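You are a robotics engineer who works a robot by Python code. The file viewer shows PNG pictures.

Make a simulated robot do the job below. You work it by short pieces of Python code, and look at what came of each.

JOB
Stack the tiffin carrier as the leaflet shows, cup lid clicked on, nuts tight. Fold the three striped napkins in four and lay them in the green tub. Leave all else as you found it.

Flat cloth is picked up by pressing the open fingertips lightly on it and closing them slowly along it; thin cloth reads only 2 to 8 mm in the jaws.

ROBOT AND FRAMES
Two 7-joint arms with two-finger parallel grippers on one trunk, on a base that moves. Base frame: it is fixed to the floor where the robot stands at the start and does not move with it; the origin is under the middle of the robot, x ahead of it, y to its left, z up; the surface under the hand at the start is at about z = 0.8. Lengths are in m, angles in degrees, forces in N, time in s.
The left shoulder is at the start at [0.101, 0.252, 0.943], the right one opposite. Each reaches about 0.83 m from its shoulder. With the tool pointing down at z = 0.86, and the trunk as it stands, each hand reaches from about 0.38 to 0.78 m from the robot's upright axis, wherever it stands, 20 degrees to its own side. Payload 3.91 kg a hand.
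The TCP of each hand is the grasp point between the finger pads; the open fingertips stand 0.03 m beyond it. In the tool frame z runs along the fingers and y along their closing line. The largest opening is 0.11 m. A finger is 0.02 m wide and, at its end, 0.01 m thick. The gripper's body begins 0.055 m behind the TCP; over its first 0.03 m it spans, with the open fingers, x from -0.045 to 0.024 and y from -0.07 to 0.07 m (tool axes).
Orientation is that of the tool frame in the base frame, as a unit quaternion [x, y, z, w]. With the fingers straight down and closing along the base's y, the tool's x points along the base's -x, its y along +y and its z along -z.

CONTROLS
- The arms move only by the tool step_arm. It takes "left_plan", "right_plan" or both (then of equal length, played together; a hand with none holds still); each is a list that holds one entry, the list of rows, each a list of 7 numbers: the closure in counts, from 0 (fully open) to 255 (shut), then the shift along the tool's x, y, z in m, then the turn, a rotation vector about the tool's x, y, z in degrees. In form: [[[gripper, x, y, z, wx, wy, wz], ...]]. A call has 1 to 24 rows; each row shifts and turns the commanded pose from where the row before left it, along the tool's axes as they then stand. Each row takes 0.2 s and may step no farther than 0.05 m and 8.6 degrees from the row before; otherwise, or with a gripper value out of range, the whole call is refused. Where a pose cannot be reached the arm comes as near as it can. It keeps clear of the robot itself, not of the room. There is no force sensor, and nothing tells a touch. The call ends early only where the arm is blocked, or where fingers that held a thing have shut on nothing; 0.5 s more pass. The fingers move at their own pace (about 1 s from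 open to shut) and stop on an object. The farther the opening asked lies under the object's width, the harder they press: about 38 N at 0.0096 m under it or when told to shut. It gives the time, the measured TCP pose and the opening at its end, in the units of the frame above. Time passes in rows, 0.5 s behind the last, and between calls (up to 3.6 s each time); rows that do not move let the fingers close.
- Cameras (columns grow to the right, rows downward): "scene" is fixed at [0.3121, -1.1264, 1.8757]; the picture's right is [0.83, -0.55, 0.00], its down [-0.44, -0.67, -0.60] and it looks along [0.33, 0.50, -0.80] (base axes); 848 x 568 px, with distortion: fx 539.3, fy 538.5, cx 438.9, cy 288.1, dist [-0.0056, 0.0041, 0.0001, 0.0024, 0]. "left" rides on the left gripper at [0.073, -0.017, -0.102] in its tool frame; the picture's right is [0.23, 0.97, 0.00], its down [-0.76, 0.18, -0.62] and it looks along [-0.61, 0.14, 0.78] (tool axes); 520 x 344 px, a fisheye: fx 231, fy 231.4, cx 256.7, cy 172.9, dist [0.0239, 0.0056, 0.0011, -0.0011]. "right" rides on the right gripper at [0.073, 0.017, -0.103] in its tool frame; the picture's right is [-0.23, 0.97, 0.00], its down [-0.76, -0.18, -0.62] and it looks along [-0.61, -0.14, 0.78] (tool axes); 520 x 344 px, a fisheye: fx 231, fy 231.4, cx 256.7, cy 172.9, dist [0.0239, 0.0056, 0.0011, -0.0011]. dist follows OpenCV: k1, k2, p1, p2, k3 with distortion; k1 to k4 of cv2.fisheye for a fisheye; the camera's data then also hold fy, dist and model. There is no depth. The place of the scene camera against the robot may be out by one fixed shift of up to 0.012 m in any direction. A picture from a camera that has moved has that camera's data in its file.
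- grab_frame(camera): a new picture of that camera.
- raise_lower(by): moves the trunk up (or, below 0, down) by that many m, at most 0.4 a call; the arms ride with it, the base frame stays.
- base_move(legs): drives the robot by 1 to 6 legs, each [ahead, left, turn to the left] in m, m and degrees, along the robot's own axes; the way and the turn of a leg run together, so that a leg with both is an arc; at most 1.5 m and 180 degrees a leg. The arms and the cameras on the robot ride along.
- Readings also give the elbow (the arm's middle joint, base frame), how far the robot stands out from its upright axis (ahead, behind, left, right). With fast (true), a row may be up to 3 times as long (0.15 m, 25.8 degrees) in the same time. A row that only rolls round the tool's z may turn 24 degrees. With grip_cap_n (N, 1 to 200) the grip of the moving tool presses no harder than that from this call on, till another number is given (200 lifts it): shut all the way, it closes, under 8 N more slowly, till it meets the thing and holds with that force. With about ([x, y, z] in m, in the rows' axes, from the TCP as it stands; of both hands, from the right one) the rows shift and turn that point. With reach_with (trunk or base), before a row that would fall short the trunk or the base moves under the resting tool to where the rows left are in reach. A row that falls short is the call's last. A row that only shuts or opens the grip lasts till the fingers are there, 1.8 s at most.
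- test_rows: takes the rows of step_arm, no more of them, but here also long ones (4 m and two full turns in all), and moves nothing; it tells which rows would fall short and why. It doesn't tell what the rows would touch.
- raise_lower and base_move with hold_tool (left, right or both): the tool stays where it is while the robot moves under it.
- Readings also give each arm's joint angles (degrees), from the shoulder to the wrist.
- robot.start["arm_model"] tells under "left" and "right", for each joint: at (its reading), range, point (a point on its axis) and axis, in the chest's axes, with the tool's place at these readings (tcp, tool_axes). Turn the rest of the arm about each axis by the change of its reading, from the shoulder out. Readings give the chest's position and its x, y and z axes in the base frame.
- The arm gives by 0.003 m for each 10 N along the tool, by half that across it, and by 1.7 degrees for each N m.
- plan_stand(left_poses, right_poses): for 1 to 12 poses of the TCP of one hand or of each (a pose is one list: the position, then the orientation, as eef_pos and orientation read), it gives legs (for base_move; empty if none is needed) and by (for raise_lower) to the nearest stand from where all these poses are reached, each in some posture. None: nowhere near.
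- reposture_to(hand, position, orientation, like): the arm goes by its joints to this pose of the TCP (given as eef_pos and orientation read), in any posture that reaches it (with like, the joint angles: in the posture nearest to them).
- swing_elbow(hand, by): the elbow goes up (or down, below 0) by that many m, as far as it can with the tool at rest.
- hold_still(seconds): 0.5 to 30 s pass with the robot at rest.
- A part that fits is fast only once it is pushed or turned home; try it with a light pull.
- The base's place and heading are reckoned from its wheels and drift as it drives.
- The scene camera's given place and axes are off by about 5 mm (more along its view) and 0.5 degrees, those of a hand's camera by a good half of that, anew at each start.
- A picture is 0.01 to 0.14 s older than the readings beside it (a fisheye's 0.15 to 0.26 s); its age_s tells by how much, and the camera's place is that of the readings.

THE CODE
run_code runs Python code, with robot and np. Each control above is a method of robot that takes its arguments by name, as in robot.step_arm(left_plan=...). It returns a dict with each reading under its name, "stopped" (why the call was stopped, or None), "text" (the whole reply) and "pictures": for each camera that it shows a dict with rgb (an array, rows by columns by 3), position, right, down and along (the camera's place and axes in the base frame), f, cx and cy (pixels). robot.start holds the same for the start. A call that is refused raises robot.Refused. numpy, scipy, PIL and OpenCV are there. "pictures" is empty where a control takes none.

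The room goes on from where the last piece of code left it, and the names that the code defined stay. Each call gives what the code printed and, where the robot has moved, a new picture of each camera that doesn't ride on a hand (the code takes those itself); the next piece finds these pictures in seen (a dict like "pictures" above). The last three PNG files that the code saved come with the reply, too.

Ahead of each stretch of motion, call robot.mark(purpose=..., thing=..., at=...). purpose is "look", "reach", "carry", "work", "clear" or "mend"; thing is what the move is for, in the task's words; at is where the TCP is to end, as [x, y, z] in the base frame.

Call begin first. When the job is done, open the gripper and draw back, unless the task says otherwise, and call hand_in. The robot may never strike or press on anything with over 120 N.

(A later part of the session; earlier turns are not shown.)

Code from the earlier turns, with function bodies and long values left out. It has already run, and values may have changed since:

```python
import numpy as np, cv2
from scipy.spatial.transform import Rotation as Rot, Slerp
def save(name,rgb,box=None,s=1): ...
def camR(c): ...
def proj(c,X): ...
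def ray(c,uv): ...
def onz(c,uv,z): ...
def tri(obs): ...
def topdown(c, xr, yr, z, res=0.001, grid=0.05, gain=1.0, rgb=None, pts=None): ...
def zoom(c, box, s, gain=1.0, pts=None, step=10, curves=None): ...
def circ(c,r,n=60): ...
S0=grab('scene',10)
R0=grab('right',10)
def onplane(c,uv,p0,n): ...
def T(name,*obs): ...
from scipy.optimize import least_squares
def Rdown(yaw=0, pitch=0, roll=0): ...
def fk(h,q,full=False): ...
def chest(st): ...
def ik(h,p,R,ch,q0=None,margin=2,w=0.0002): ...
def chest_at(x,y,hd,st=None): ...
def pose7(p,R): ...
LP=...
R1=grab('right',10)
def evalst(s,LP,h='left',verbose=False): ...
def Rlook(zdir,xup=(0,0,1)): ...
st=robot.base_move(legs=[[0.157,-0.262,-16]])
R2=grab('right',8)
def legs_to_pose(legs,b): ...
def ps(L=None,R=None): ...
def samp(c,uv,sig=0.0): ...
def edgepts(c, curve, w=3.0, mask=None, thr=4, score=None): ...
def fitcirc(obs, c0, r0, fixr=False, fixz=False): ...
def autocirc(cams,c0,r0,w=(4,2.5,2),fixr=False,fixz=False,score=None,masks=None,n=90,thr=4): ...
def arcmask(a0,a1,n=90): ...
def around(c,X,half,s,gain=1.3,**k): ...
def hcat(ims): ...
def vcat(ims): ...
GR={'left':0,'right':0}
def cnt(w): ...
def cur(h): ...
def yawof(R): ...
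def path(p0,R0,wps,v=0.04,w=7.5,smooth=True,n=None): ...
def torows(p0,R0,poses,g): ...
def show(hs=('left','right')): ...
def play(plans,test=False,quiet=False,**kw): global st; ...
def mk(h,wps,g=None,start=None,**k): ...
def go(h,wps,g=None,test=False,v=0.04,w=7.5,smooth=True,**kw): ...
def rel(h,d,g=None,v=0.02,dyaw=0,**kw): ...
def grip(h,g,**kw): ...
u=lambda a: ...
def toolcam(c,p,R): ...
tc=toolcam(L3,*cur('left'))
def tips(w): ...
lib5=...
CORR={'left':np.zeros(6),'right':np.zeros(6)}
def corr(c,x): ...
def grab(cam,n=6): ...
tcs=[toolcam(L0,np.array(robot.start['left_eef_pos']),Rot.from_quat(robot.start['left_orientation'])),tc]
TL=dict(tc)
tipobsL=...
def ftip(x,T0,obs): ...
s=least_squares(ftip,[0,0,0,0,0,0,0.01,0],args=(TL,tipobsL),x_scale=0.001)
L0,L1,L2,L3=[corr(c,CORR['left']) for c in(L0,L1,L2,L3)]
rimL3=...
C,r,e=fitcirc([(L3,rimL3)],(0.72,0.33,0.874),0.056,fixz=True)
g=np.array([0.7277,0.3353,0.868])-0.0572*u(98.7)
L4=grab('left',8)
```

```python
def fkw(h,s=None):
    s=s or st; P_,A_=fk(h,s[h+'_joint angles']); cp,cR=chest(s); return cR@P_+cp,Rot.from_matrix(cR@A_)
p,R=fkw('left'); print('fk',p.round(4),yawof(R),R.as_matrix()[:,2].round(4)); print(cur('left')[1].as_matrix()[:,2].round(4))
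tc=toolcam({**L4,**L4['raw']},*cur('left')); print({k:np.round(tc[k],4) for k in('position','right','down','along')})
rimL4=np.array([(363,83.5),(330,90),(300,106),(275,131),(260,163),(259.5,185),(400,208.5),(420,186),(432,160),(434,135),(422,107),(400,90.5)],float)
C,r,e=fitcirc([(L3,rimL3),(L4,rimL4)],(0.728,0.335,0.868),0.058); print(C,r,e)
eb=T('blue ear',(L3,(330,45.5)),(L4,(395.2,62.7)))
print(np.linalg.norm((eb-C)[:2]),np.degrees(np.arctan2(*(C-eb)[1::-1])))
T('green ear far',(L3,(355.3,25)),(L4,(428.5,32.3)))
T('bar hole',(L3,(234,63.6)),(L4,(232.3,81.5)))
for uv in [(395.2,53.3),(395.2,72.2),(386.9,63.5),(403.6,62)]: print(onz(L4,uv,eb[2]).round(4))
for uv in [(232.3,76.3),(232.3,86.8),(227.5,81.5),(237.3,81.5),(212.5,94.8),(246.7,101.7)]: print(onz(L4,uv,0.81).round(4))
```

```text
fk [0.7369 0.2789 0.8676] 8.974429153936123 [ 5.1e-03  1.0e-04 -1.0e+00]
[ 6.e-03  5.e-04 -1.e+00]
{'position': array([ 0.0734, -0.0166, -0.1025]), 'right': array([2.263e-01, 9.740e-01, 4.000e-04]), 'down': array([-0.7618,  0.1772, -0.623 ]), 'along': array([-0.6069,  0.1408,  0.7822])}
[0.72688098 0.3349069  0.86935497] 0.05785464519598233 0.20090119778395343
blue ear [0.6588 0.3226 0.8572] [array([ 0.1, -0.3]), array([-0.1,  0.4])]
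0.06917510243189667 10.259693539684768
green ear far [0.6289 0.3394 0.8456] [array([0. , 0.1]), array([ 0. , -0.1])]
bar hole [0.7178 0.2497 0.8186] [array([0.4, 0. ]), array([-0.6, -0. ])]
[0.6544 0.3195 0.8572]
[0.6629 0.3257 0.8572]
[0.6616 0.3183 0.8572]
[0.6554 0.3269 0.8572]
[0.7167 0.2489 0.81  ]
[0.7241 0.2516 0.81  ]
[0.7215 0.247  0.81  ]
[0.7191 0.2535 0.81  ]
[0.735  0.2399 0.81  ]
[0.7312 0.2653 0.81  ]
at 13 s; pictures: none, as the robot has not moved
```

```python
lib6=r'''
CMD={}
def sync(hs=('left','right')):
    for h in hs: CMD[h]=cur(h)
def applyrows(pose,rows):
    p,R=pose
    for r in rows: p=p+R.apply(r[1:4]); R=R*Rot.from_rotvec(np.radians(r[4:7]))
    return p,R
def play(plans,test=False,quiet=False,**kw):
    global st
    n=max(len(r) for r in plans.values())
    for h in plans: plans[h]=plans[h]+[[plans[h][-1][0],0,0,0,0,0,0]]*(n-len(plans[h]))
    if test:
        pl={}
        for h in plans:
            rows=plans[h]
            if n>24:
                ps=[applyrows(CMD[h],rows[:k]) for k in np.unique(np.linspace(1,n,24).round().astype(int))]
                rows=torows(*CMD[h],ps,rows[-1][0])
            pl[h+'_plan']=[rows]
        r=robot.test_rows(**pl); print(n,'rows:',r['text'][-700:]); return 'every row is in reach' in r['text']
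    k=int(np.ceil(n/24)); m=int(np.ceil(n/k))
    for i in range(0,n,m):
        st=robot.step_arm(**{h+'_plan':[plans[h][i:i+m]] for h in plans},**kw)
        for h in plans: GR[h]=plans[h][i:i+m][-1][0]; CMD[h]=applyrows(CMD[h],plans[h][i:i+m])
        if st.get('stopped'):
            sync(list(plans)); break
    if not quiet or st.get('stopped'): show(list(plans))
    return st
def show(hs=('left','right')):
    for h in hs:
        p,R=cur(h); z=R.as_matrix()[:,2]
        print(h,p.round(4),'yaw %.1f'%yawof(R),'z',z.round(3),'w',st[h+'_gripper_width'],'| lag mm',((p-CMD[h][0])*1000).round(1),'deg',np.degrees((R*CMD[h][1].inv()).as_rotvec()).round(1),'| q',st[h+'_joint angles'],'elb',st[h+'_elbow'])
    if st.get('stopped'): print('STOPPED:',st['stopped'])
    ex=[l for l in st['text'].split('\n') if not any(l.startswith(k) for k in('clock','left_','right_','trunk','robot x','stands','chest','left joints allow','right joints allow'))]
    if ex: print('NOTE:',ex)
def mk(h,wps,g=None,start=None,**k):
    p0,R0=start or CMD[h]; return torows(p0,R0,path(p0,R0,wps,**k),GR[h] if g is None else g)
def rel(h,d,g=None,v=0.02,dyaw=0,**kw):
    p,R=CMD[h]; return go(h,[(p+np.array(d),Rot.from_euler('z',dyaw,degrees=True)*R)],g,v=v,**kw)
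def drive(legs,**kw):
    global st
    b0=st['robot x, y, heading']; st=robot.base_move(legs=legs,**kw); b1=st['robot x, y, heading']
    sync(); print(b1,st.get('stopped')); return st
def leg_to(x,y,hd):
    b=st['robot x, y, heading']; d=Rot.from_euler('z',-b[2],degrees=True).apply([x-b[0],y-b[1],0]); t=hd-b[2]; th=np.radians(t)
    s,c=(np.sin(th)/th,(1-np.cos(th))/th) if abs(th)>1e-6 else (1,0)
    a,l=np.linalg.solve([[s,-c],[c,s]],d[:2]); return [float(a),float(l),float(t)]
'''
open('/workdir/lib5.py','w').write(lib6); exec(lib6)
sync(); CMD['left']=(cur('left')[0],Rdown(8.9,0.33))
robot.mark(purpose='reach',thing='blue tin',at=cur('left')[0].tolist())
grip('left',255)
L5=grab('left',6)
robot.mark(purpose='carry',thing='blue tin',at=[0.66,0.17,1.09])
p=CMD['left'][0]
go('left',[(p+[0,0,0.07],None,0.03),((0.64,0.12,1.10),Rdown(-15))])
L6=grab('left',6)
save('a.png',hcat([zoom(c,(220,20,460,230),3.3,1.5,step=20) for c in (L5,L6)]))
```

```text
left [0.737  0.2788 0.8678] yaw 8.9 z [ 0.006 -0.004 -1.   ] w 0.0034 | lag mm [ 0.1 -0.2  0.1] deg [-0.3 -0.   0. ] | q [117.3, 45.5, -100.9, 51.8, 96.7, -79.9, 21.3] elb [0.4331, 0.3139, 1.1059]
left [0.6398 0.1201 1.1001] yaw -14.9 z [ 0.  0. -1.] w 0.0034 | lag mm [-0.2  0.1  0.1] deg [-0.  -0.   0.1] | q [141.1, 45.6, -93.8, 84.7, 104.7, -103.6, 31.8] elb [0.4149, 0.3169, 1.21]
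at 17 s; pictures: scene, a.png
```

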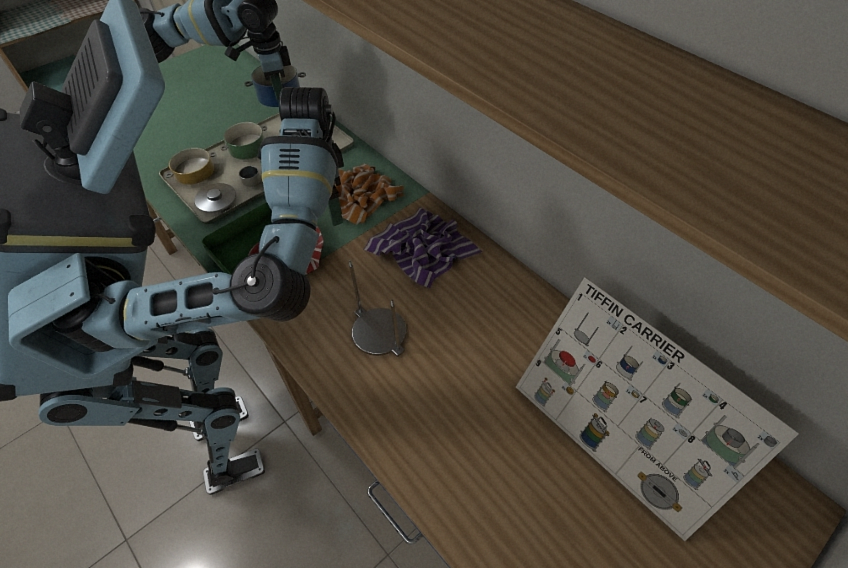

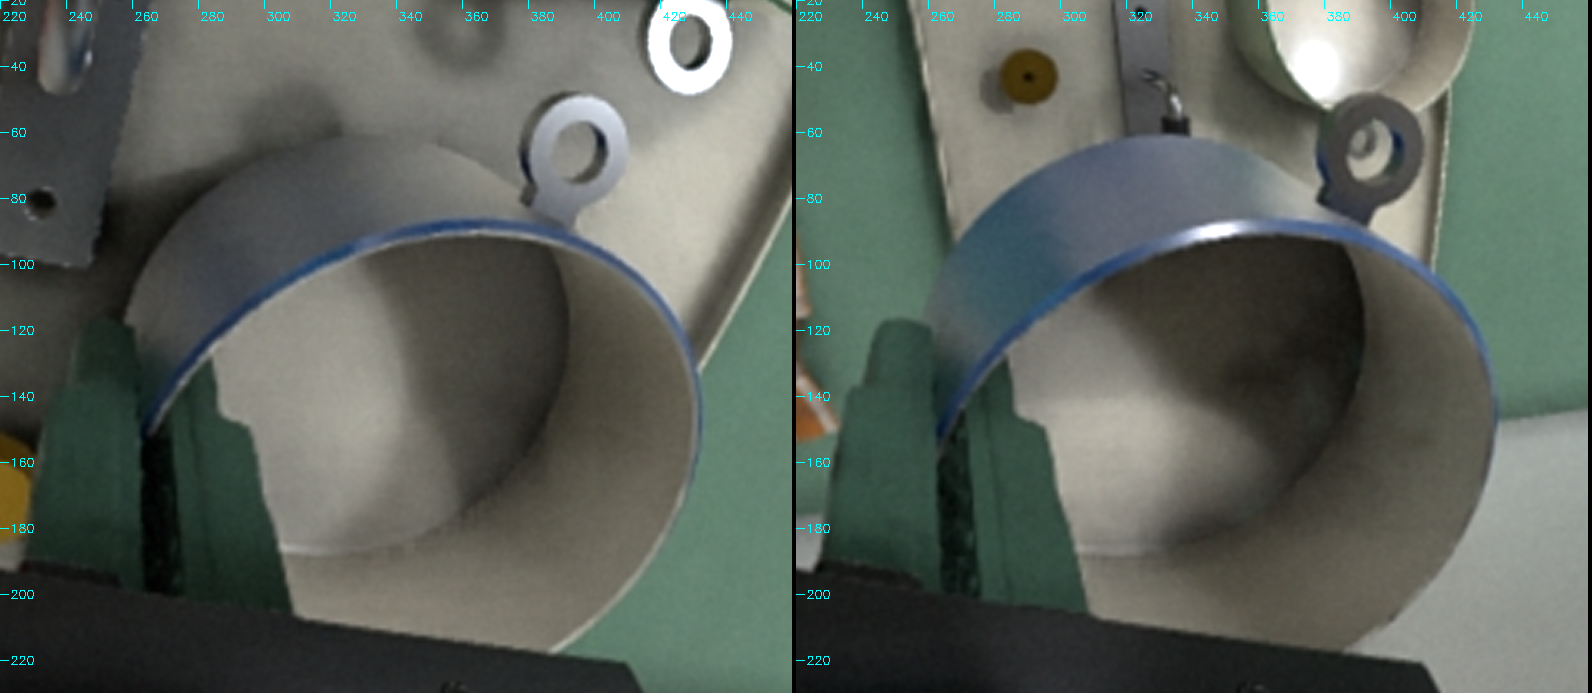

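```python
for s in [(0.025,-0.31,-24),(0.025,-0.29,-22)]:
    print(s); evalst(s,{**{k:LP[k] for k in('yel','yelUp','lid','fr_top','fr_low','bar','nutB')},'red':((0.706,0.187,0.84),Rdown(10)),'barp':((0.65,0.24,0.86),Rdown(8.7))},verbose=True)
l1=leg_to(0.02,-0.20,-14)
b=st['robot x, y, heading']; st['robot x, y, heading']=[0.02,-0.20,-14]; l2=leg_to(0.025,-0.305,-23); st['robot x, y, heading']=b
print(l1,l2)
robot.mark(purpose='carry',thing='blue tin',at=[0.645,-0.25,1.10])
drive([l1,l2]); show()
L7=grab('left',6); R7=grab('right',6)
save('b.png',L7['rgb']*1.3,None,2.5)
save('c.png',R7['rgb']*1.5,None,2.5)
```

```text
(0.025, -0.31, -24)
    yel [ 126.  137. -104.  109.   82.  -83.    5.] 0.0 0.0 [0.09 0.21 1.08]
    yelUp [ 133.  131.  -87.  110.   85. -106.   11.] 0.0 0.0 [0.12 0.22 1.07]
    lid [ 127.  135. -107.  124.   79.  -84.   44.] 0.0 0.0 [0.1  0.22 1.08]
    fr_top [135.  14. -89.  82. 105. -97.  12.] 0.0 0.0 [ 0.5  -0.18  1.21]
    fr_low [120.  15. -99.  87.  91. -81.  15.] 0.0 0.0 [ 0.51 -0.18  1.12]
    bar [136.  14. -90.  71. 104. -99.   1.] 0.0 0.0 [ 0.5  -0.19  1.21]
    nutB [131.   0. -93.  52. 101. -95.  -5.] 0.0 0.0 [ 0.47 -0.26  1.18]
    red [ 117.   77. -107.   53.  101.  -75.    8.] 0.0 0.0 [0.41 0.15 1.1 ]
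    barp [ 125.   90. -110.   62.   96.  -78.    4.] 0.0 0.0 [0.35 0.19 1.11]
(0.025, -0.29, -22)
    yel [ 126.  134. -105.  113.   82.  -83.   11.] 0.0 0.0 [0.08 0.24 1.08]
    yelUp [ 134.  128.  -89.  114.   86. -106.   16.] 0.0 0.0 [0.12 0.25 1.07]
    lid [ 127.  131. -108.  127.   79.  -84.   50.] 0.0 0.0 [0.1  0.24 1.08]
    fr_top [135.   8. -89.  75. 105. -97.   9.] 0.0 0.0 [ 0.48 -0.19  1.21]
    fr_low [119.   9. -99.  80.  92. -82.  12.] 0.0 0.0 [ 0.5  -0.18  1.11]
    bar [136.   7. -90.  62. 104. -99.  -2.] 0.0 0.0 [ 0.48 -0.19  1.21]
    nutB [131. -10. -93.  37. 102. -96. -12.] 0.0 0.0 [ 0.44 -0.28  1.18]
    red [ 117.   74. -106.   55.  100.  -75.   12.] 0.0 0.0 [0.41 0.17 1.1 ]
    barp [ 124.   87. -109.   65.   96.  -78.    9.] 0.0 0.0 [0.35 0.21 1.11]
[-0.028575029523859315, -0.08886170002663689, -7.5] [0.03809776281248938, -0.0980882723796856, -9.0]
[0.022, -0.304, -22.5] None
left [ 0.6443 -0.2356  1.1   ] yaw -30.9 z [-0.002  0.001 -1.   ] w 0.0034 | lag mm [0. 0. 0.] deg [0. 0. 0.] | q [141.1, 45.6, -93.8, 84.6, 104.8, -103.6, 31.8] elb [0.483, 0.0162, 1.21]
right [ 0.4305 -0.6598  1.1445] yaw -22.3 z [-0.001  0.004 -1.   ] w 0.1098 | lag mm [0. 0. 0.] deg [0. 0. 0.] | q [132.8, 31.5, -72.1, 87.7, 102.5, -115.3, 60.8] elb [0.197, -0.8081, 1.197]
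at 20 s; pictures: scene, b.png, c.png
```

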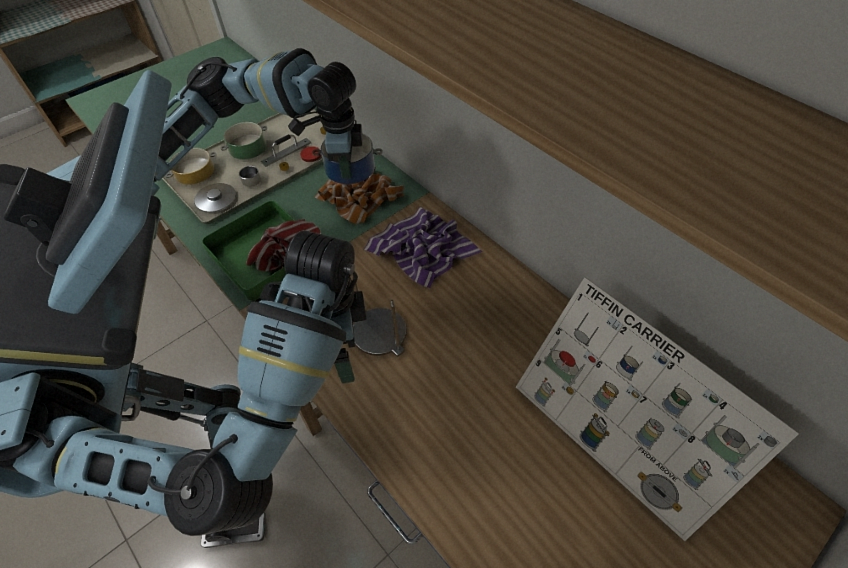

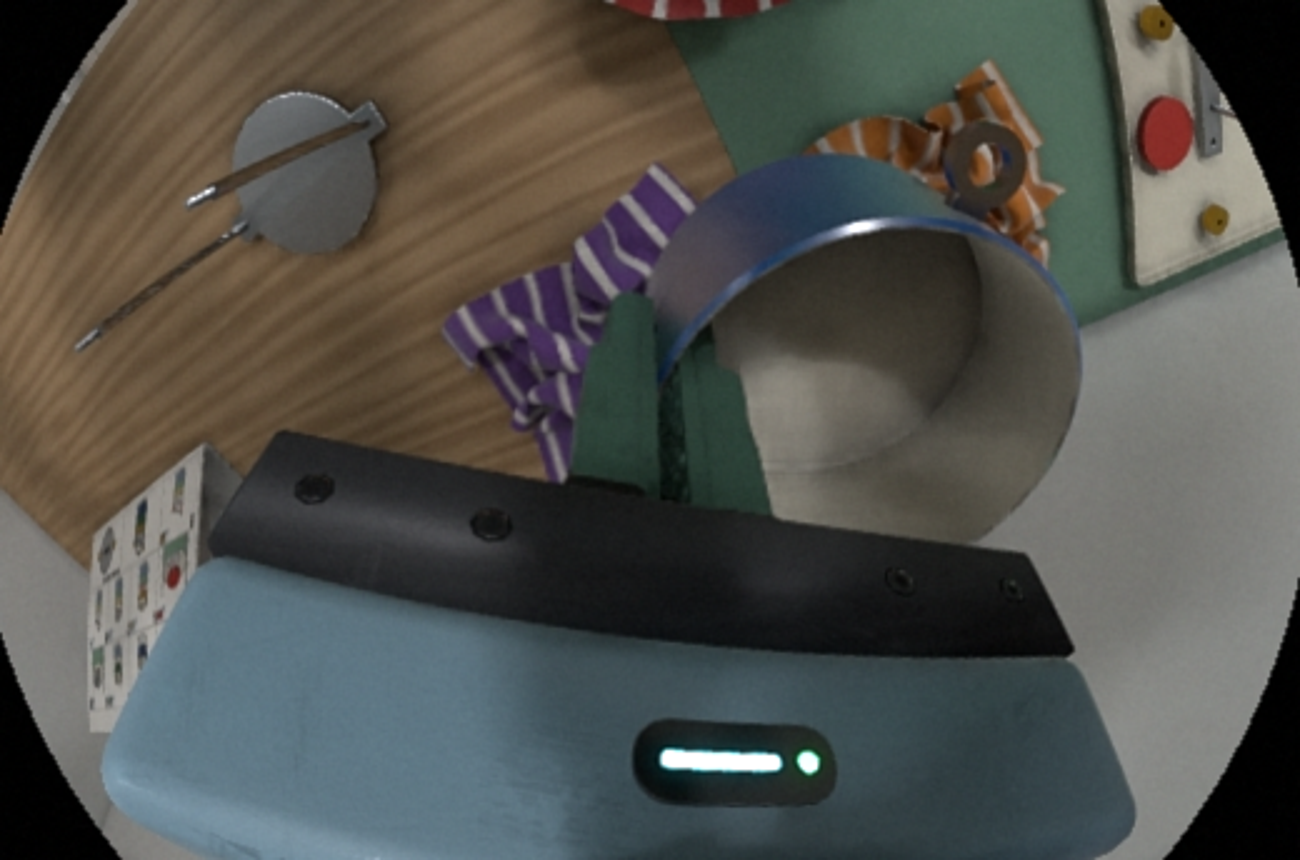

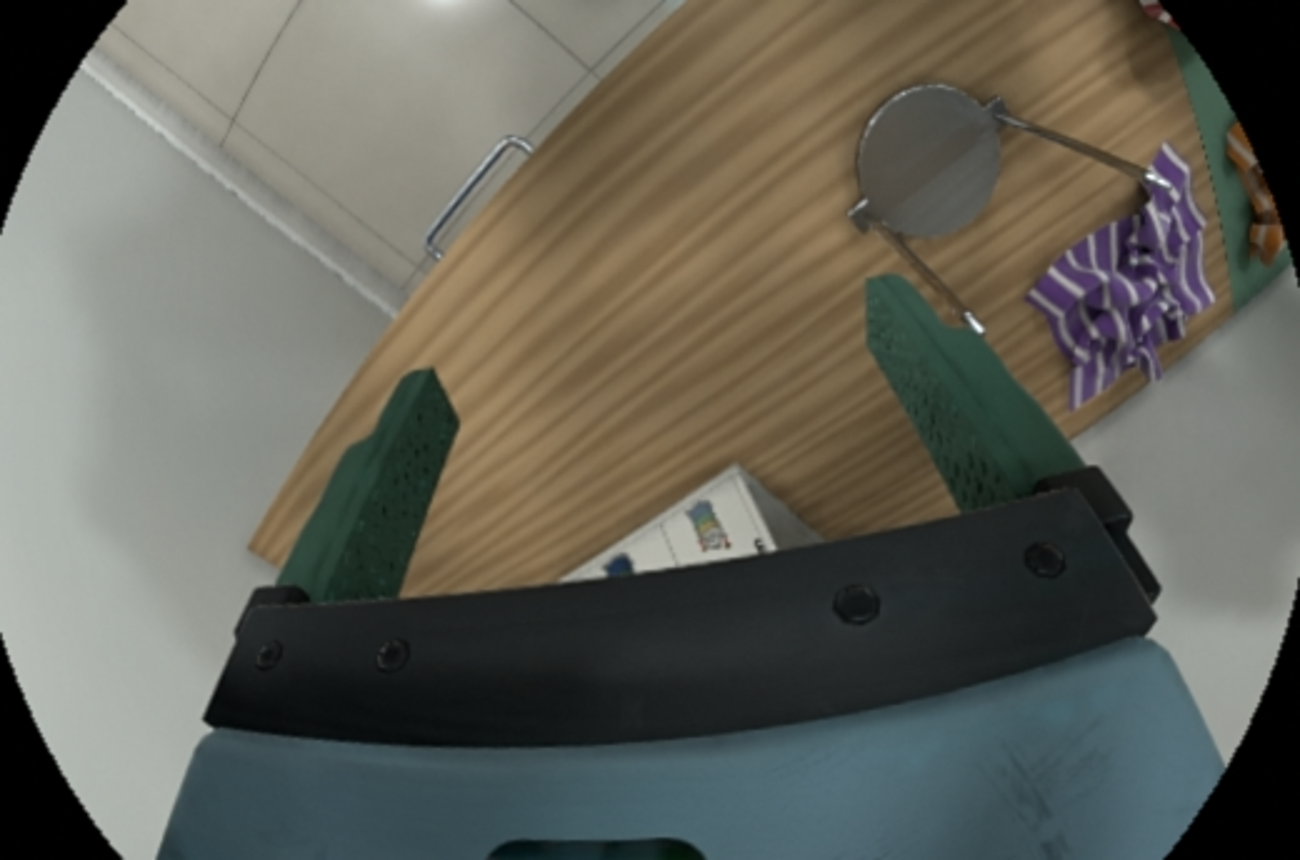

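```python
TR=toolcam({**R7,**R7['raw']},*cur('right')); TR.pop('raw',None); print({k:np.round(TR[k],4) for k in('position','right','down','along')})
tc0=dict(TR); tc0['rgb']=(R1['rgb']+R2['rgb']+R7['rgb'])/3
save('a.png',hcat([zoom(tc0,(135,135,205,205),9,2.6,pts=tips(0.1098)),zoom(tc0,(325,95,395,165),9,2.6,pts=tips(0.1098))]))
save('b.png',zoom(L7,(20,25,170,150),9,1.4))
save('c.png',zoom(R7,(330,25,480,150),9,1.4))
```

```text
{'position': array([ 0.0726,  0.0169, -0.1015]), 'right': array([-2.267e-01,  9.740e-01, -9.000e-04]), 'down': array([-0.7611, -0.1776, -0.6239]), 'along': array([-0.6079, -0.1408,  0.7814])}
at 20 s; pictures: a.png, b.png, c.png
```

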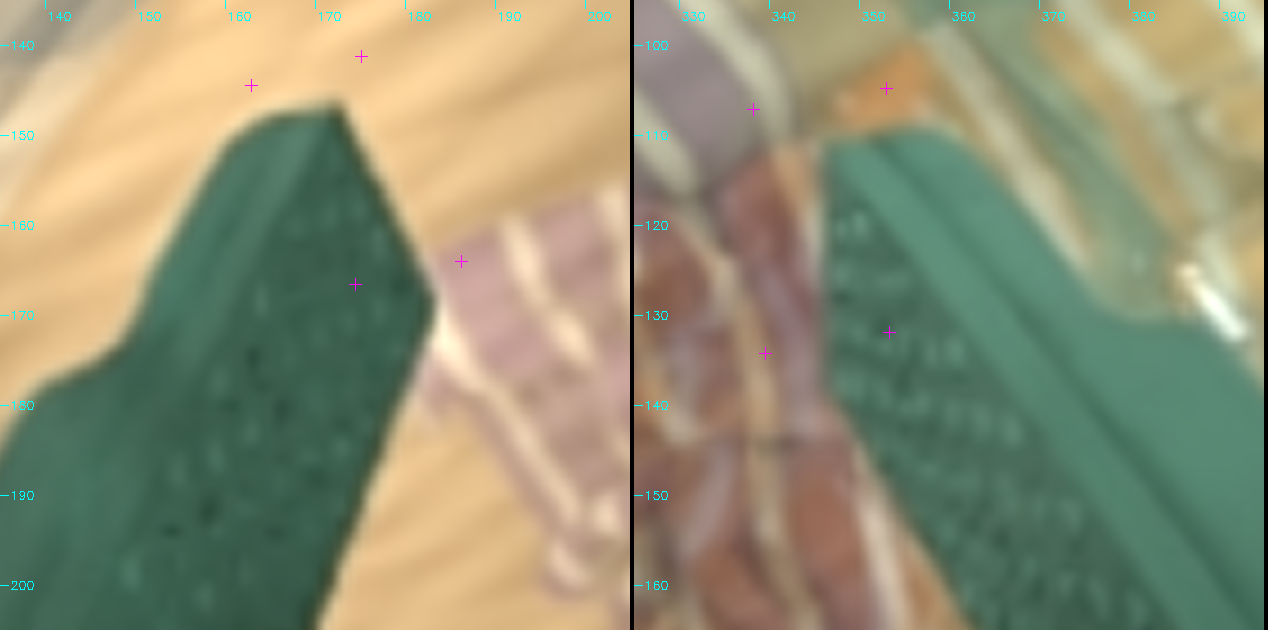

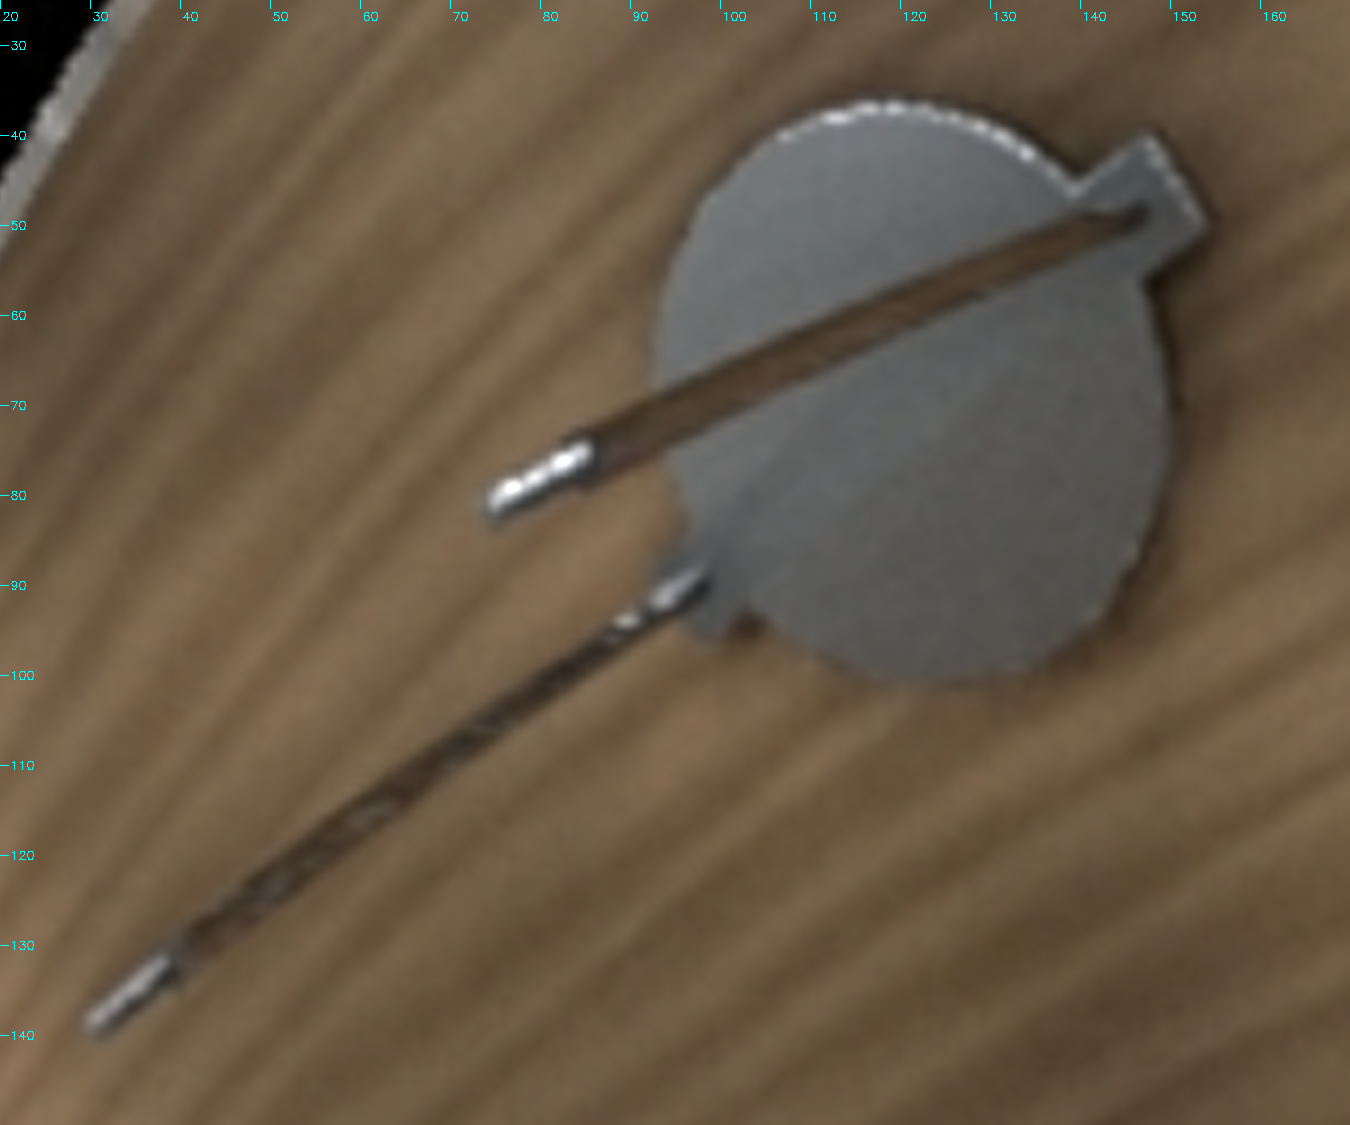

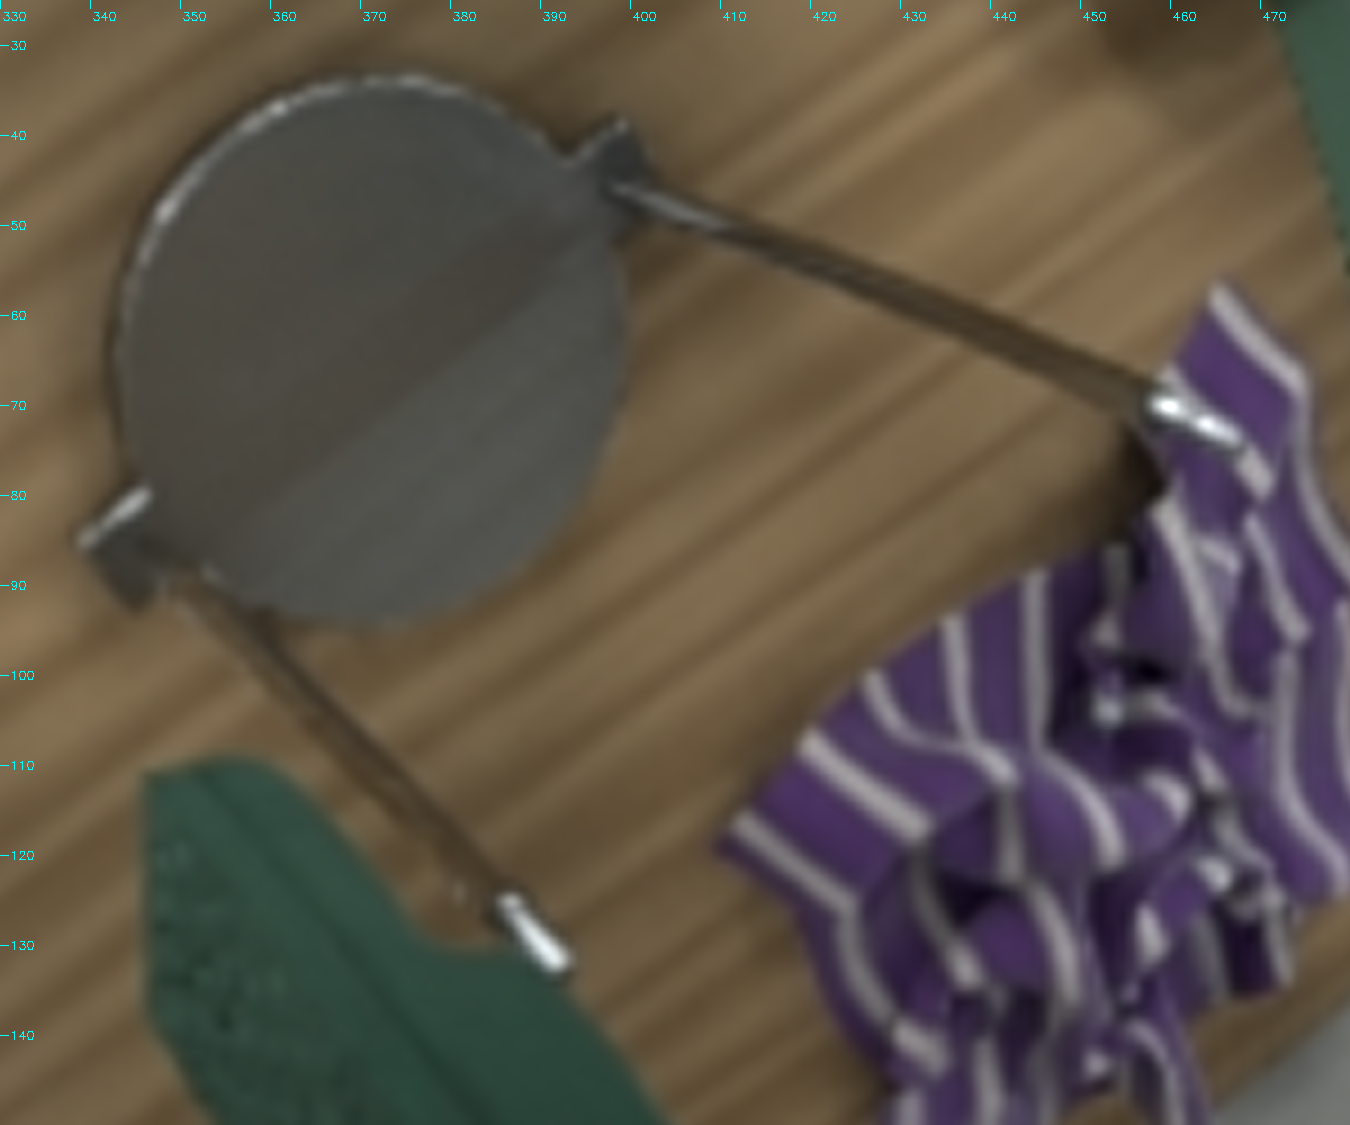

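```python
tipobsR=[((1,-1,0.1098),(172.8,146)),((-1,-1,0.1098),(183.8,168.5)),((1,1,0.1098),(345.5,110.8)),((-1,1,0.1098),(346.3,138.3))]
s=least_squares(ftip,[0,0,0,0,0,0,0.01,0],args=(TR,tipobsR),x_scale=0.001); print(s.x.round(4),np.degrees(s.x[3:6]).round(2),s.fun.round(1))
CORR['right']=s.x[:6].copy(); print(corr(TR,CORR['right'])['position'])
R0,R1,R2,R7=[corr(c,CORR['right']) for c in(R0,R1,R2,R7)]
At=T('A top',(L7,(74.8,81)),(R7,(466.3,73.8)))
Bt=T('B top',(L7,(30.3,139)),(R7,(391.5,132.3)))
T('A sh',(L7,(85,76)),(R7,(458.5,70.3)))
T('B sh',(L7,(39.3,132.5)),(R7,(385,125)))
T('A base',(L7,(146,49)),(R7,(398,45.7)))
T('B base',(L7,(98,89.7)),(R7,(345.5,85.5)))
T('tabA',(L7,(147.3,40.3)),(R7,(399.2,38.5)))
T('purple c',(L7,(262.5,65.5)),(R7,(465.3,56.5)))
T('purple c2',(L7,(177,130.5)),(R7,(409.5,119)))
print(np.linalg.norm(At-Bt),np.degrees(np.arctan2(*(Bt-At)[1::-1])))
# tin in the hand
rimL6=np.array([(365,86.3),(330,93),(300,109),(275,134),(400,208),(420,186),(430,162),(432.2,140),(420,107),(400,92)],float)
c6=toolcam(L6,*L6['tcp'])
def Rflip(c):
    d=dict(c); F=np.diag([-1.,1,-1])
    for k in('position','right','down','along'): d[k]=F@c[k]
    return d
def handcam(c): return Rflip(toolcam(c,*c['tcp']))   # hand frame: x ahead, y left, z up, TCP at the origin
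h6=handcam(L6)
C,r,e=fitcirc([(h6,rimL6)],(0,0.057,0.001),0.0579,fixr=True); print(C,r,e)
E=onz(h6,(393.5,65.5),C[2]-0.012); print(E,np.linalg.norm((E-C)[:2]),np.degrees(np.arctan2(*(C-E)[1::-1])))
save('a.png',zoom(h6,(250,30,450,230),5,1.5,curves=[circ(C,r),circ(E,0.00525,20)]))
```

```text
[-0.0012 -0.0037  0.0069  0.001  -0.0002 -0.003   0.0096  0.0005] [ 0.06 -0.01 -0.17] [-0.1 -0.2  0.5  0.4 -0.1  0.2 -0.4 -0.4 -0.4 -1.2  2.3  0.2 -0.  -0.6
 -0.4  1.1]
[ 0.07148299  0.01534127 -0.09383076]
A top [ 0.5505 -0.4108  0.9991] [array([ 0. , -1.5]), array([0. , 1.2])]
B top [ 0.5721 -0.5477  1.0008] [array([ 0.1, -1.2]), array([0.2, 1.3])]
A sh [ 0.5514 -0.4098  0.9818] [array([ 0. , -1.1]), array([0. , 0.9])]
B sh [ 0.5728 -0.5476  0.9807] [array([ 0.1, -1.6]), array([0.3, 1.7])]
A base [ 0.5521 -0.41    0.8098] [array([ 0.1, -1.5]), array([0.1, 1.3])]
B base [ 0.5728 -0.5471  0.81  ] [array([ 0. , -1.3]), array([0.2, 1.3])]
tabA [ 0.5397 -0.4012  0.8092] [array([ 0.1, -1.2]), array([0. , 1.1])]
purple c [ 0.656  -0.2323  0.8004] [array([ 0.2, -1.8]), array([0. , 1.3])]
purple c2 [ 0.7247 -0.4338  0.8051] [array([-0. ,  0.5]), array([-0.1, -0.4])]
0.13864666607791606 -81.05473399093489
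[-0.00034949  0.05805905  0.00037493] 0.0579 0.25263503692930894
[-0.06948079  0.05606031 -0.01162507] 0.06916019629365054 1.6560905997781699
at 20 s; pictures: a.png
```

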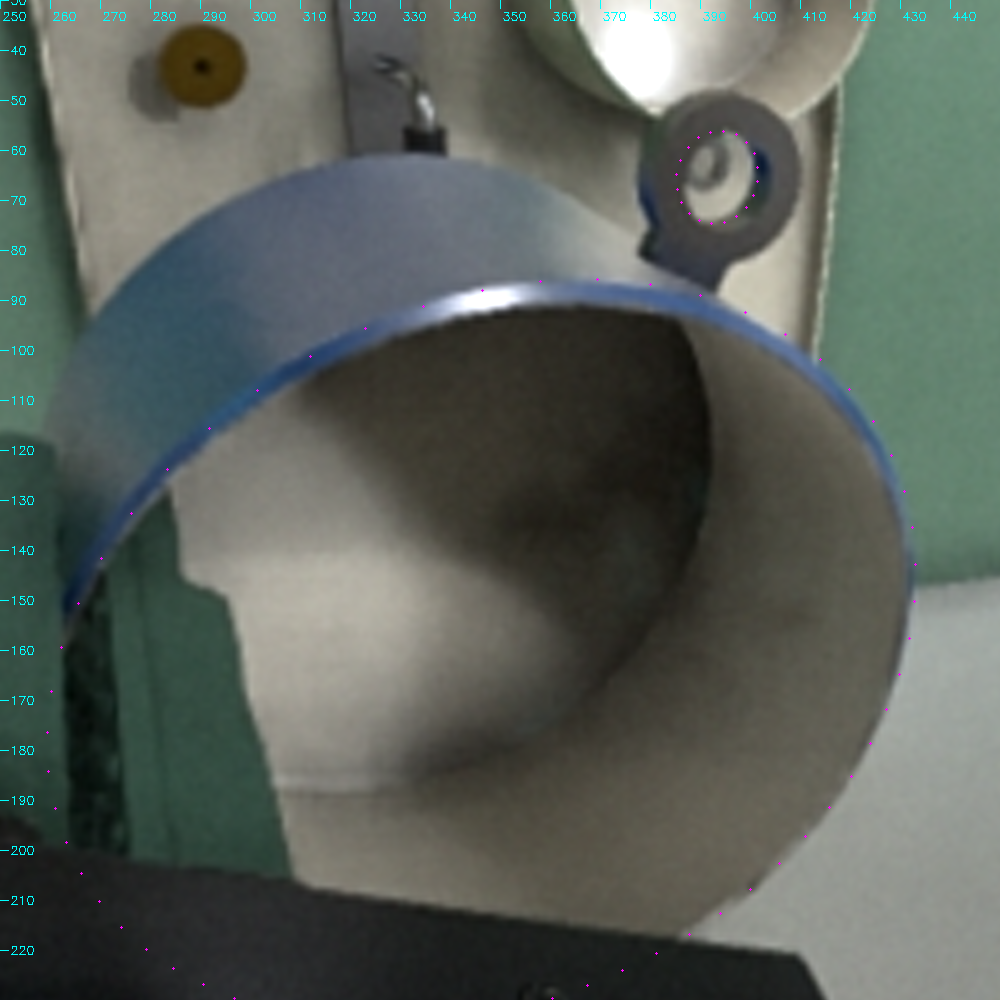

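```python
FC=(At+Bt)/2; FY=-81.05
def Rz(a): return Rot.from_euler('z',a,degrees=True)
def azel(az,el): return np.array([np.cos(np.radians(az))*np.cos(np.radians(el)),np.sin(np.radians(az))*np.cos(np.radians(el)),np.sin(np.radians(el))])
yaw=FY-1.0
tp=FC-Rz(yaw).apply([-0.0003,0.058,0]); tp[2]=1.085; print(tp)
Rv=Rlook(azel(55,-12)); pv=np.array([0.505,-0.715,1.025])
rowsL=mk('left',[((0.56,-0.40,1.10),Rdown(-68)),(tp,Rdown(yaw),0.03)],255)
rowsR=mk('right',[((0.46,-0.73,1.09),Slerp([0,1],Rot.concatenate([CMD['right'][1],Rv]))(0.5)),(pv,Rv)],0)
print(len(rowsL),len(rowsR))
ch=chest(st); q=st['right_joint angles']; pose=CMD['right']
for r in rowsR:
    pose=applyrows(pose,[r]); q,e,ea,pts=ik('right',*pose,ch,q); print(q.round(0),round(e,3),pts[3].round(2),pts[5].round(2))
play({'left':rowsL,'right':rowsR},test=True)
```

```text
[ 0.50389078 -0.48756271  1.085     ]
11 19
[ 135.   32.  -75.   87.  105. -113.   61.] 0.0 [ 0.19 -0.81  1.2 ] [ 0.43 -0.67  1.33]
[ 133.   33.  -75.   85.  107. -112.   63.] 0.0 [ 0.19 -0.81  1.2 ] [ 0.44 -0.69  1.33]
[ 132.   34.  -74.   83.  109. -111.   66.] 0.0 [ 0.19 -0.82  1.19] [ 0.44 -0.71  1.32]
[ 130.   36.  -73.   80.  112. -109.   68.] 0.0 [ 0.18 -0.83  1.18] [ 0.45 -0.74  1.31]
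[ 128.   37.  -73.   78.  114. -108.   71.] 0.0 [ 0.18 -0.83  1.17] [ 0.45 -0.76  1.3 ]
[ 126.   38.  -72.   76.  117. -106.   73.] 0.0 [ 0.17 -0.83  1.16] [ 0.45 -0.78  1.28]
[ 124.   39.  -71.   74.  119. -104.   76.] 0.0 [ 0.17 -0.84  1.15] [ 0.45 -0.81  1.27]
[ 122.   40.  -70.   72.  122. -102.   78.] 0.0 [ 0.16 -0.84  1.14] [ 0.45 -0.83  1.25]
[120.  42. -70.  71. 124. -99.  81.] 0.0 [ 0.16 -0.85  1.13] [ 0.45 -0.85  1.24]
[118.  43. -69.  71. 127. -96.  84.] 0.0 [ 0.15 -0.85  1.12] [ 0.45 -0.86  1.22]
[115.  44. -68.  71. 129. -92.  87.] 0.0 [ 0.15 -0.86  1.11] [ 0.44 -0.87  1.2 ]
[113.  45. -67.  72. 132. -87.  91.] 0.0 [ 0.14 -0.86  1.1 ] [ 0.44 -0.88  1.18]
[110.  47. -67.  74. 134. -82.  94.] 0.0 [ 0.13 -0.86  1.09] [ 0.43 -0.88  1.16]
[107.  48. -66.  76. 136. -77.  97.] 0.0 [ 0.12 -0.86  1.08] [ 0.43 -0.88  1.14]
[104.  49. -65.  78. 139. -71. 100.] 0.0 [ 0.12 -0.87  1.07] [ 0.42 -0.88  1.12]
[101.  50. -65.  80. 141. -65. 103.] 0.0 [ 0.11 -0.87  1.06] [ 0.41 -0.88  1.1 ]
[ 98.  51. -64.  82. 143. -59. 105.] 0.0 [ 0.1  -0.87  1.05] [ 0.41 -0.87  1.08]
[ 96.  52. -64.  84. 144. -54. 107.] 0.0 [ 0.09 -0.87  1.04] [ 0.4  -0.87  1.07]
[ 96.  52. -64.  85. 145. -52. 108.] 0.0 [ 0.09 -0.87  1.04] [ 0.4  -0.87  1.06]
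19 rows: every row is in reach
at 20 s; pictures: scene
```

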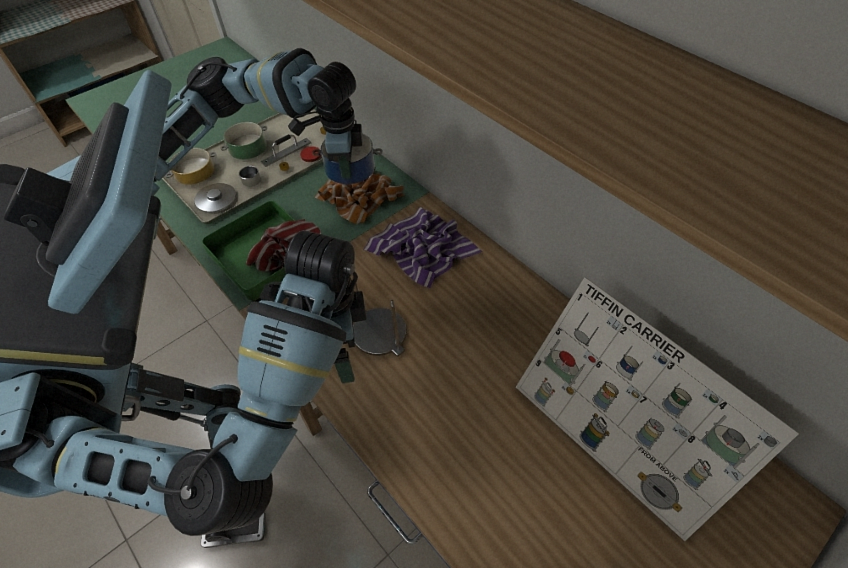

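```python
rowsL=mk('left',[((0.56,-0.40,1.10),Rdown(-68)),(tp,Rdown(yaw),0.03)],255,n=19)
robot.mark(purpose='carry',thing='blue tin',at=tp.tolist())
play({'left':rowsL,'right':rowsR})
L8=grab('left',6); R8=grab('right',6); S8=grab('scene',6)
save('a.png',zoom(L8,(180,0,460,230),4.5,1.5,pts=[At,Bt],step=20))
save('b.png',zoom(R8,(100,0,420,260),4,1.5,pts=[At,Bt],step=20))
```

```text
left [ 0.5034 -0.4867  1.0852] yaw -81.9 z [-0.001 -0.002 -1.   ] w 0.0034 | lag mm [-0.5  0.9  0.2] deg [-0.1  0.1  0.2] | q [136.9, 11.1, -87.8, 79.2, 106.7, -98.7, 10.3] elb [0.4871, -0.1831, 1.22]
right [ 0.5053 -0.7151  1.0257] yaw -124.2 z [ 0.561  0.801 -0.208] w 0.1098 | lag mm [ 0.3 -0.1  0.7] deg [-0.1 -0.1  0. ] | q [95.2, 52.1, -62.9, 84.6, 144.3, -52.4, 108.1] elb [0.0909, -0.8691, 1.0379]
at 24 s; pictures: scene, a.png, b.png
```

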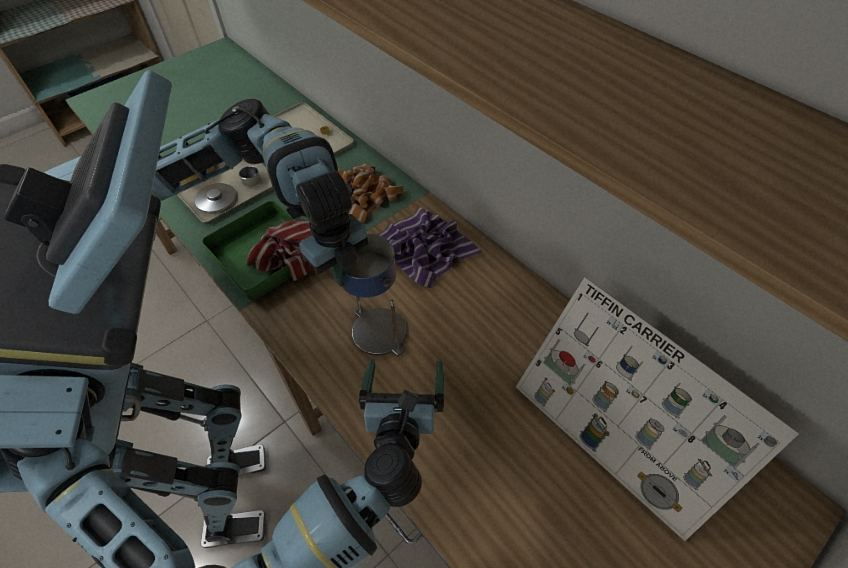

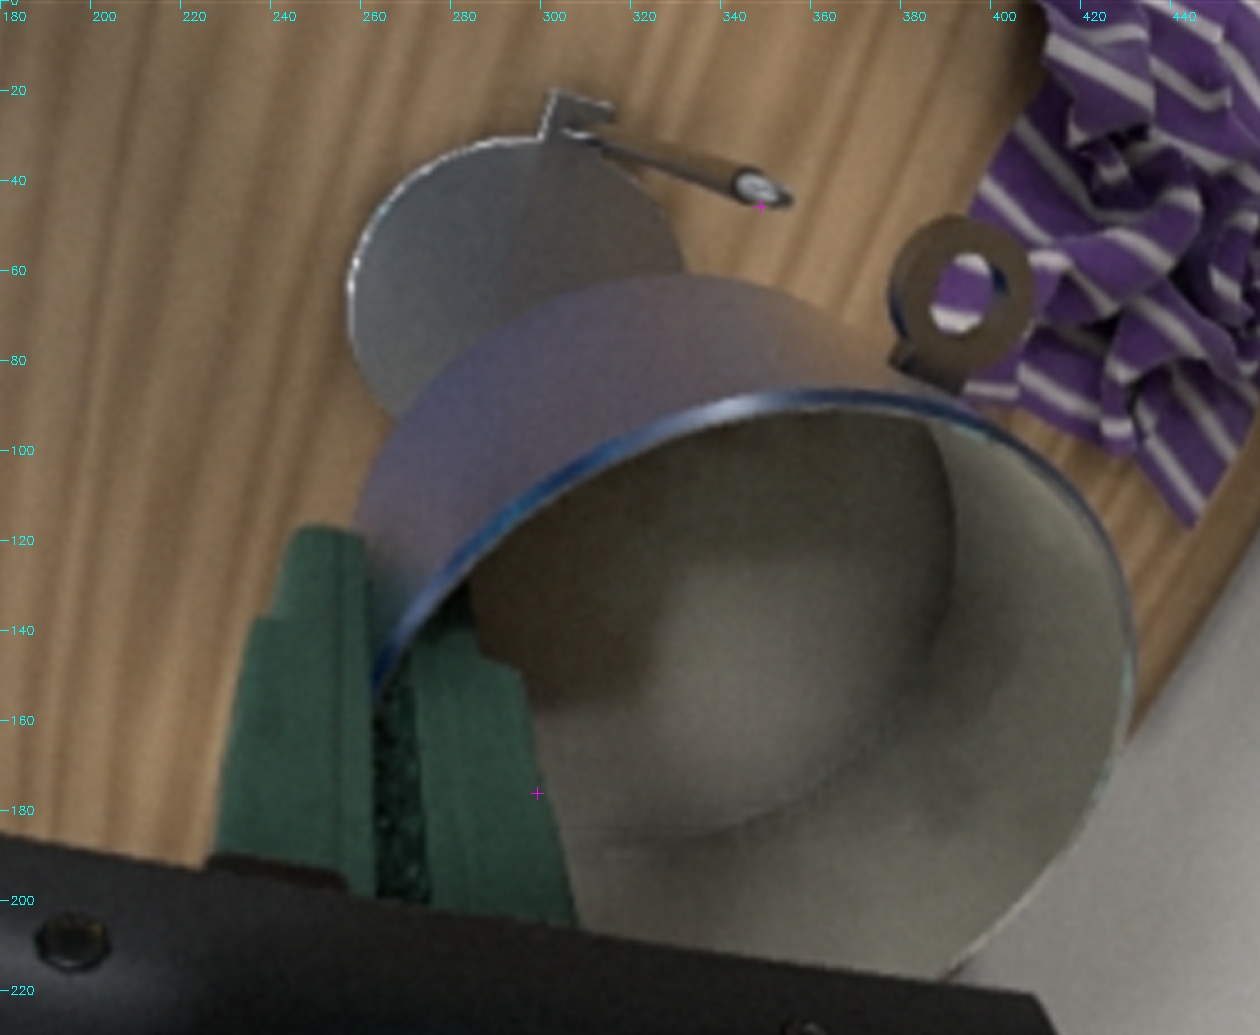

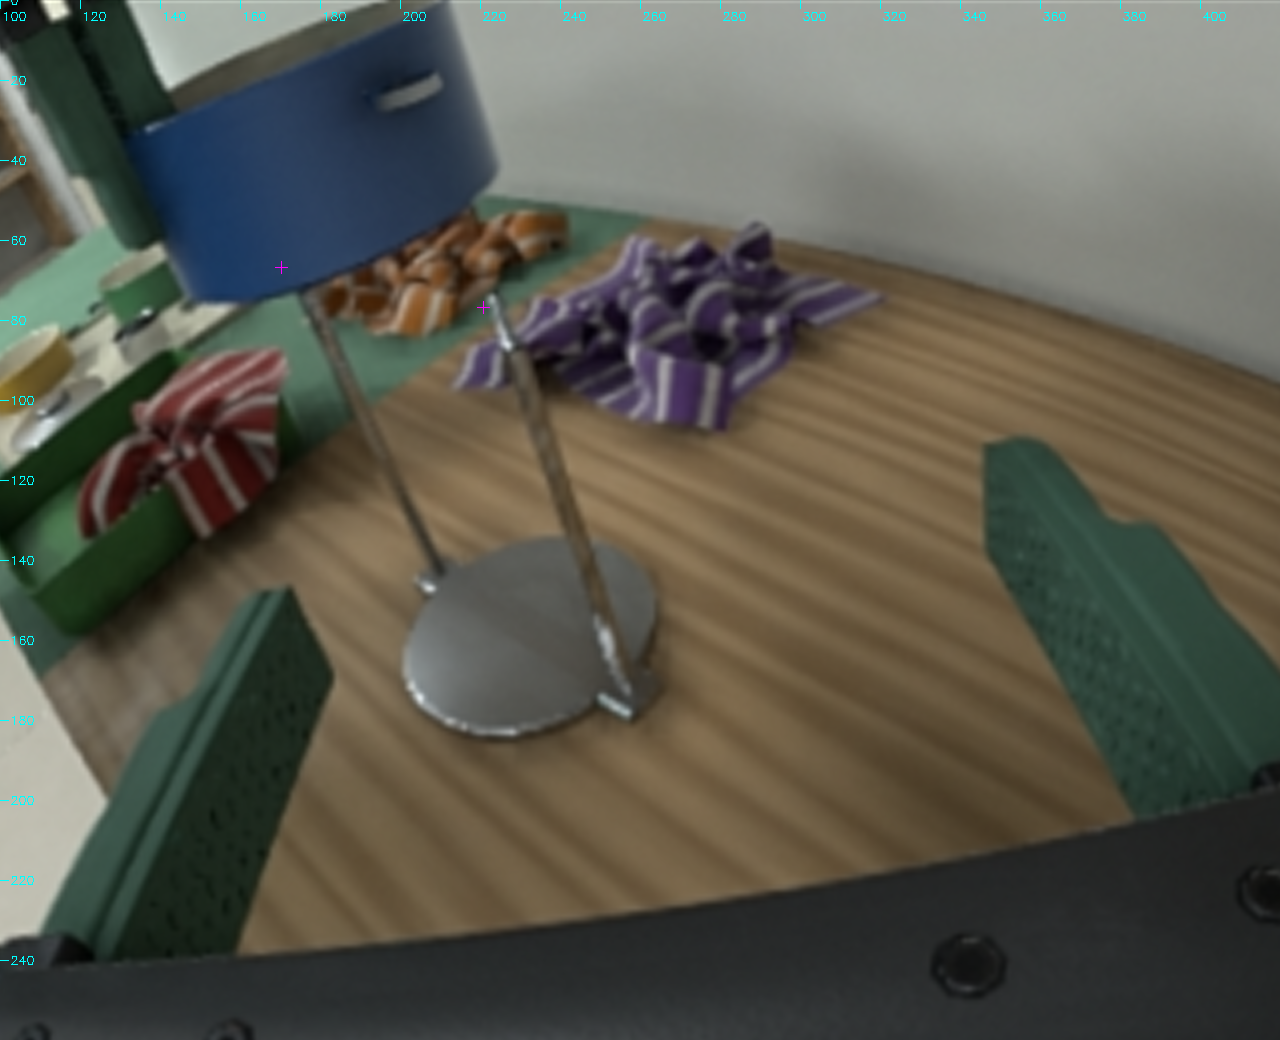

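```python
save('a.png',hcat([zoom(L8,(290,10,370,60),10,1.6),zoom(R8,(180,5,245,100),10,1.8)]))
for uv,zs in [((306,30),(0.81,)),((355,44),(0.998,1.002,1.006)),((346.5,41.3),(0.98,0.984))]:
    for z in zs: print(uv,onz(L8,uv,z).round(4))
T('A top',(L7,(74.8,81)),(L8,(355,44)))
T('A base',(L7,(146,49)),(L8,(306,30)))
T('tabA',(L7,(147.3,40.3)),(L8,(303.5,20)))
T('B top R',(R8,(222.8,72.5)),(R7,(391.5,132.3)))
T('B base R',(R8,(258,173.5)),(R7,(345.5,85.5)))
T('B top RL',(R8,(222.8,72.5)),(L7,(30.3,139)))
T('B top RS',(R8,(222.8,72.5)),(S0,(391.2,300)))
```

```text
(306, 30) [ 0.5516 -0.4119  0.81  ]
(355, 44) [ 0.555  -0.4068  0.998 ]
(355, 44) [ 0.5533 -0.4071  1.002 ]
(355, 44) [ 0.5516 -0.4074  1.006 ]
(346.5, 41.3) [ 0.5542 -0.4075  0.98  ]
(346.5, 41.3) [ 0.5527 -0.4077  0.984 ]
A top [ 0.5524 -0.4072  1.004 ] [array([-0. ,  0.1]), array([-0.1, -0.1])]
A base [ 0.5533 -0.4123  0.8065] [array([ 0. , -0.6]), array([0.4, 0.5])]
tabA [ 0.5414 -0.3995  0.8141] [array([ 0. , -0.4]), array([0.3, 0.4])]
B top R [ 0.5738 -0.5472  1.0019] [array([-1.4,  2.7]), array([1.2, 2.5])]
B base R [ 0.5756 -0.5446  0.8052] [array([-0.8,  1.5]), array([1. , 1.1])]
B top RL [ 0.575  -0.5468  1.0035] [array([-1.2,  1. ]), array([0.3, 1.3])]
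B top RS [ 0.5774 -0.5498  1.0052] [array([ 1.3, -0.5]), array([-0.8,  0.1])]
at 24 s; pictures: a.png
```

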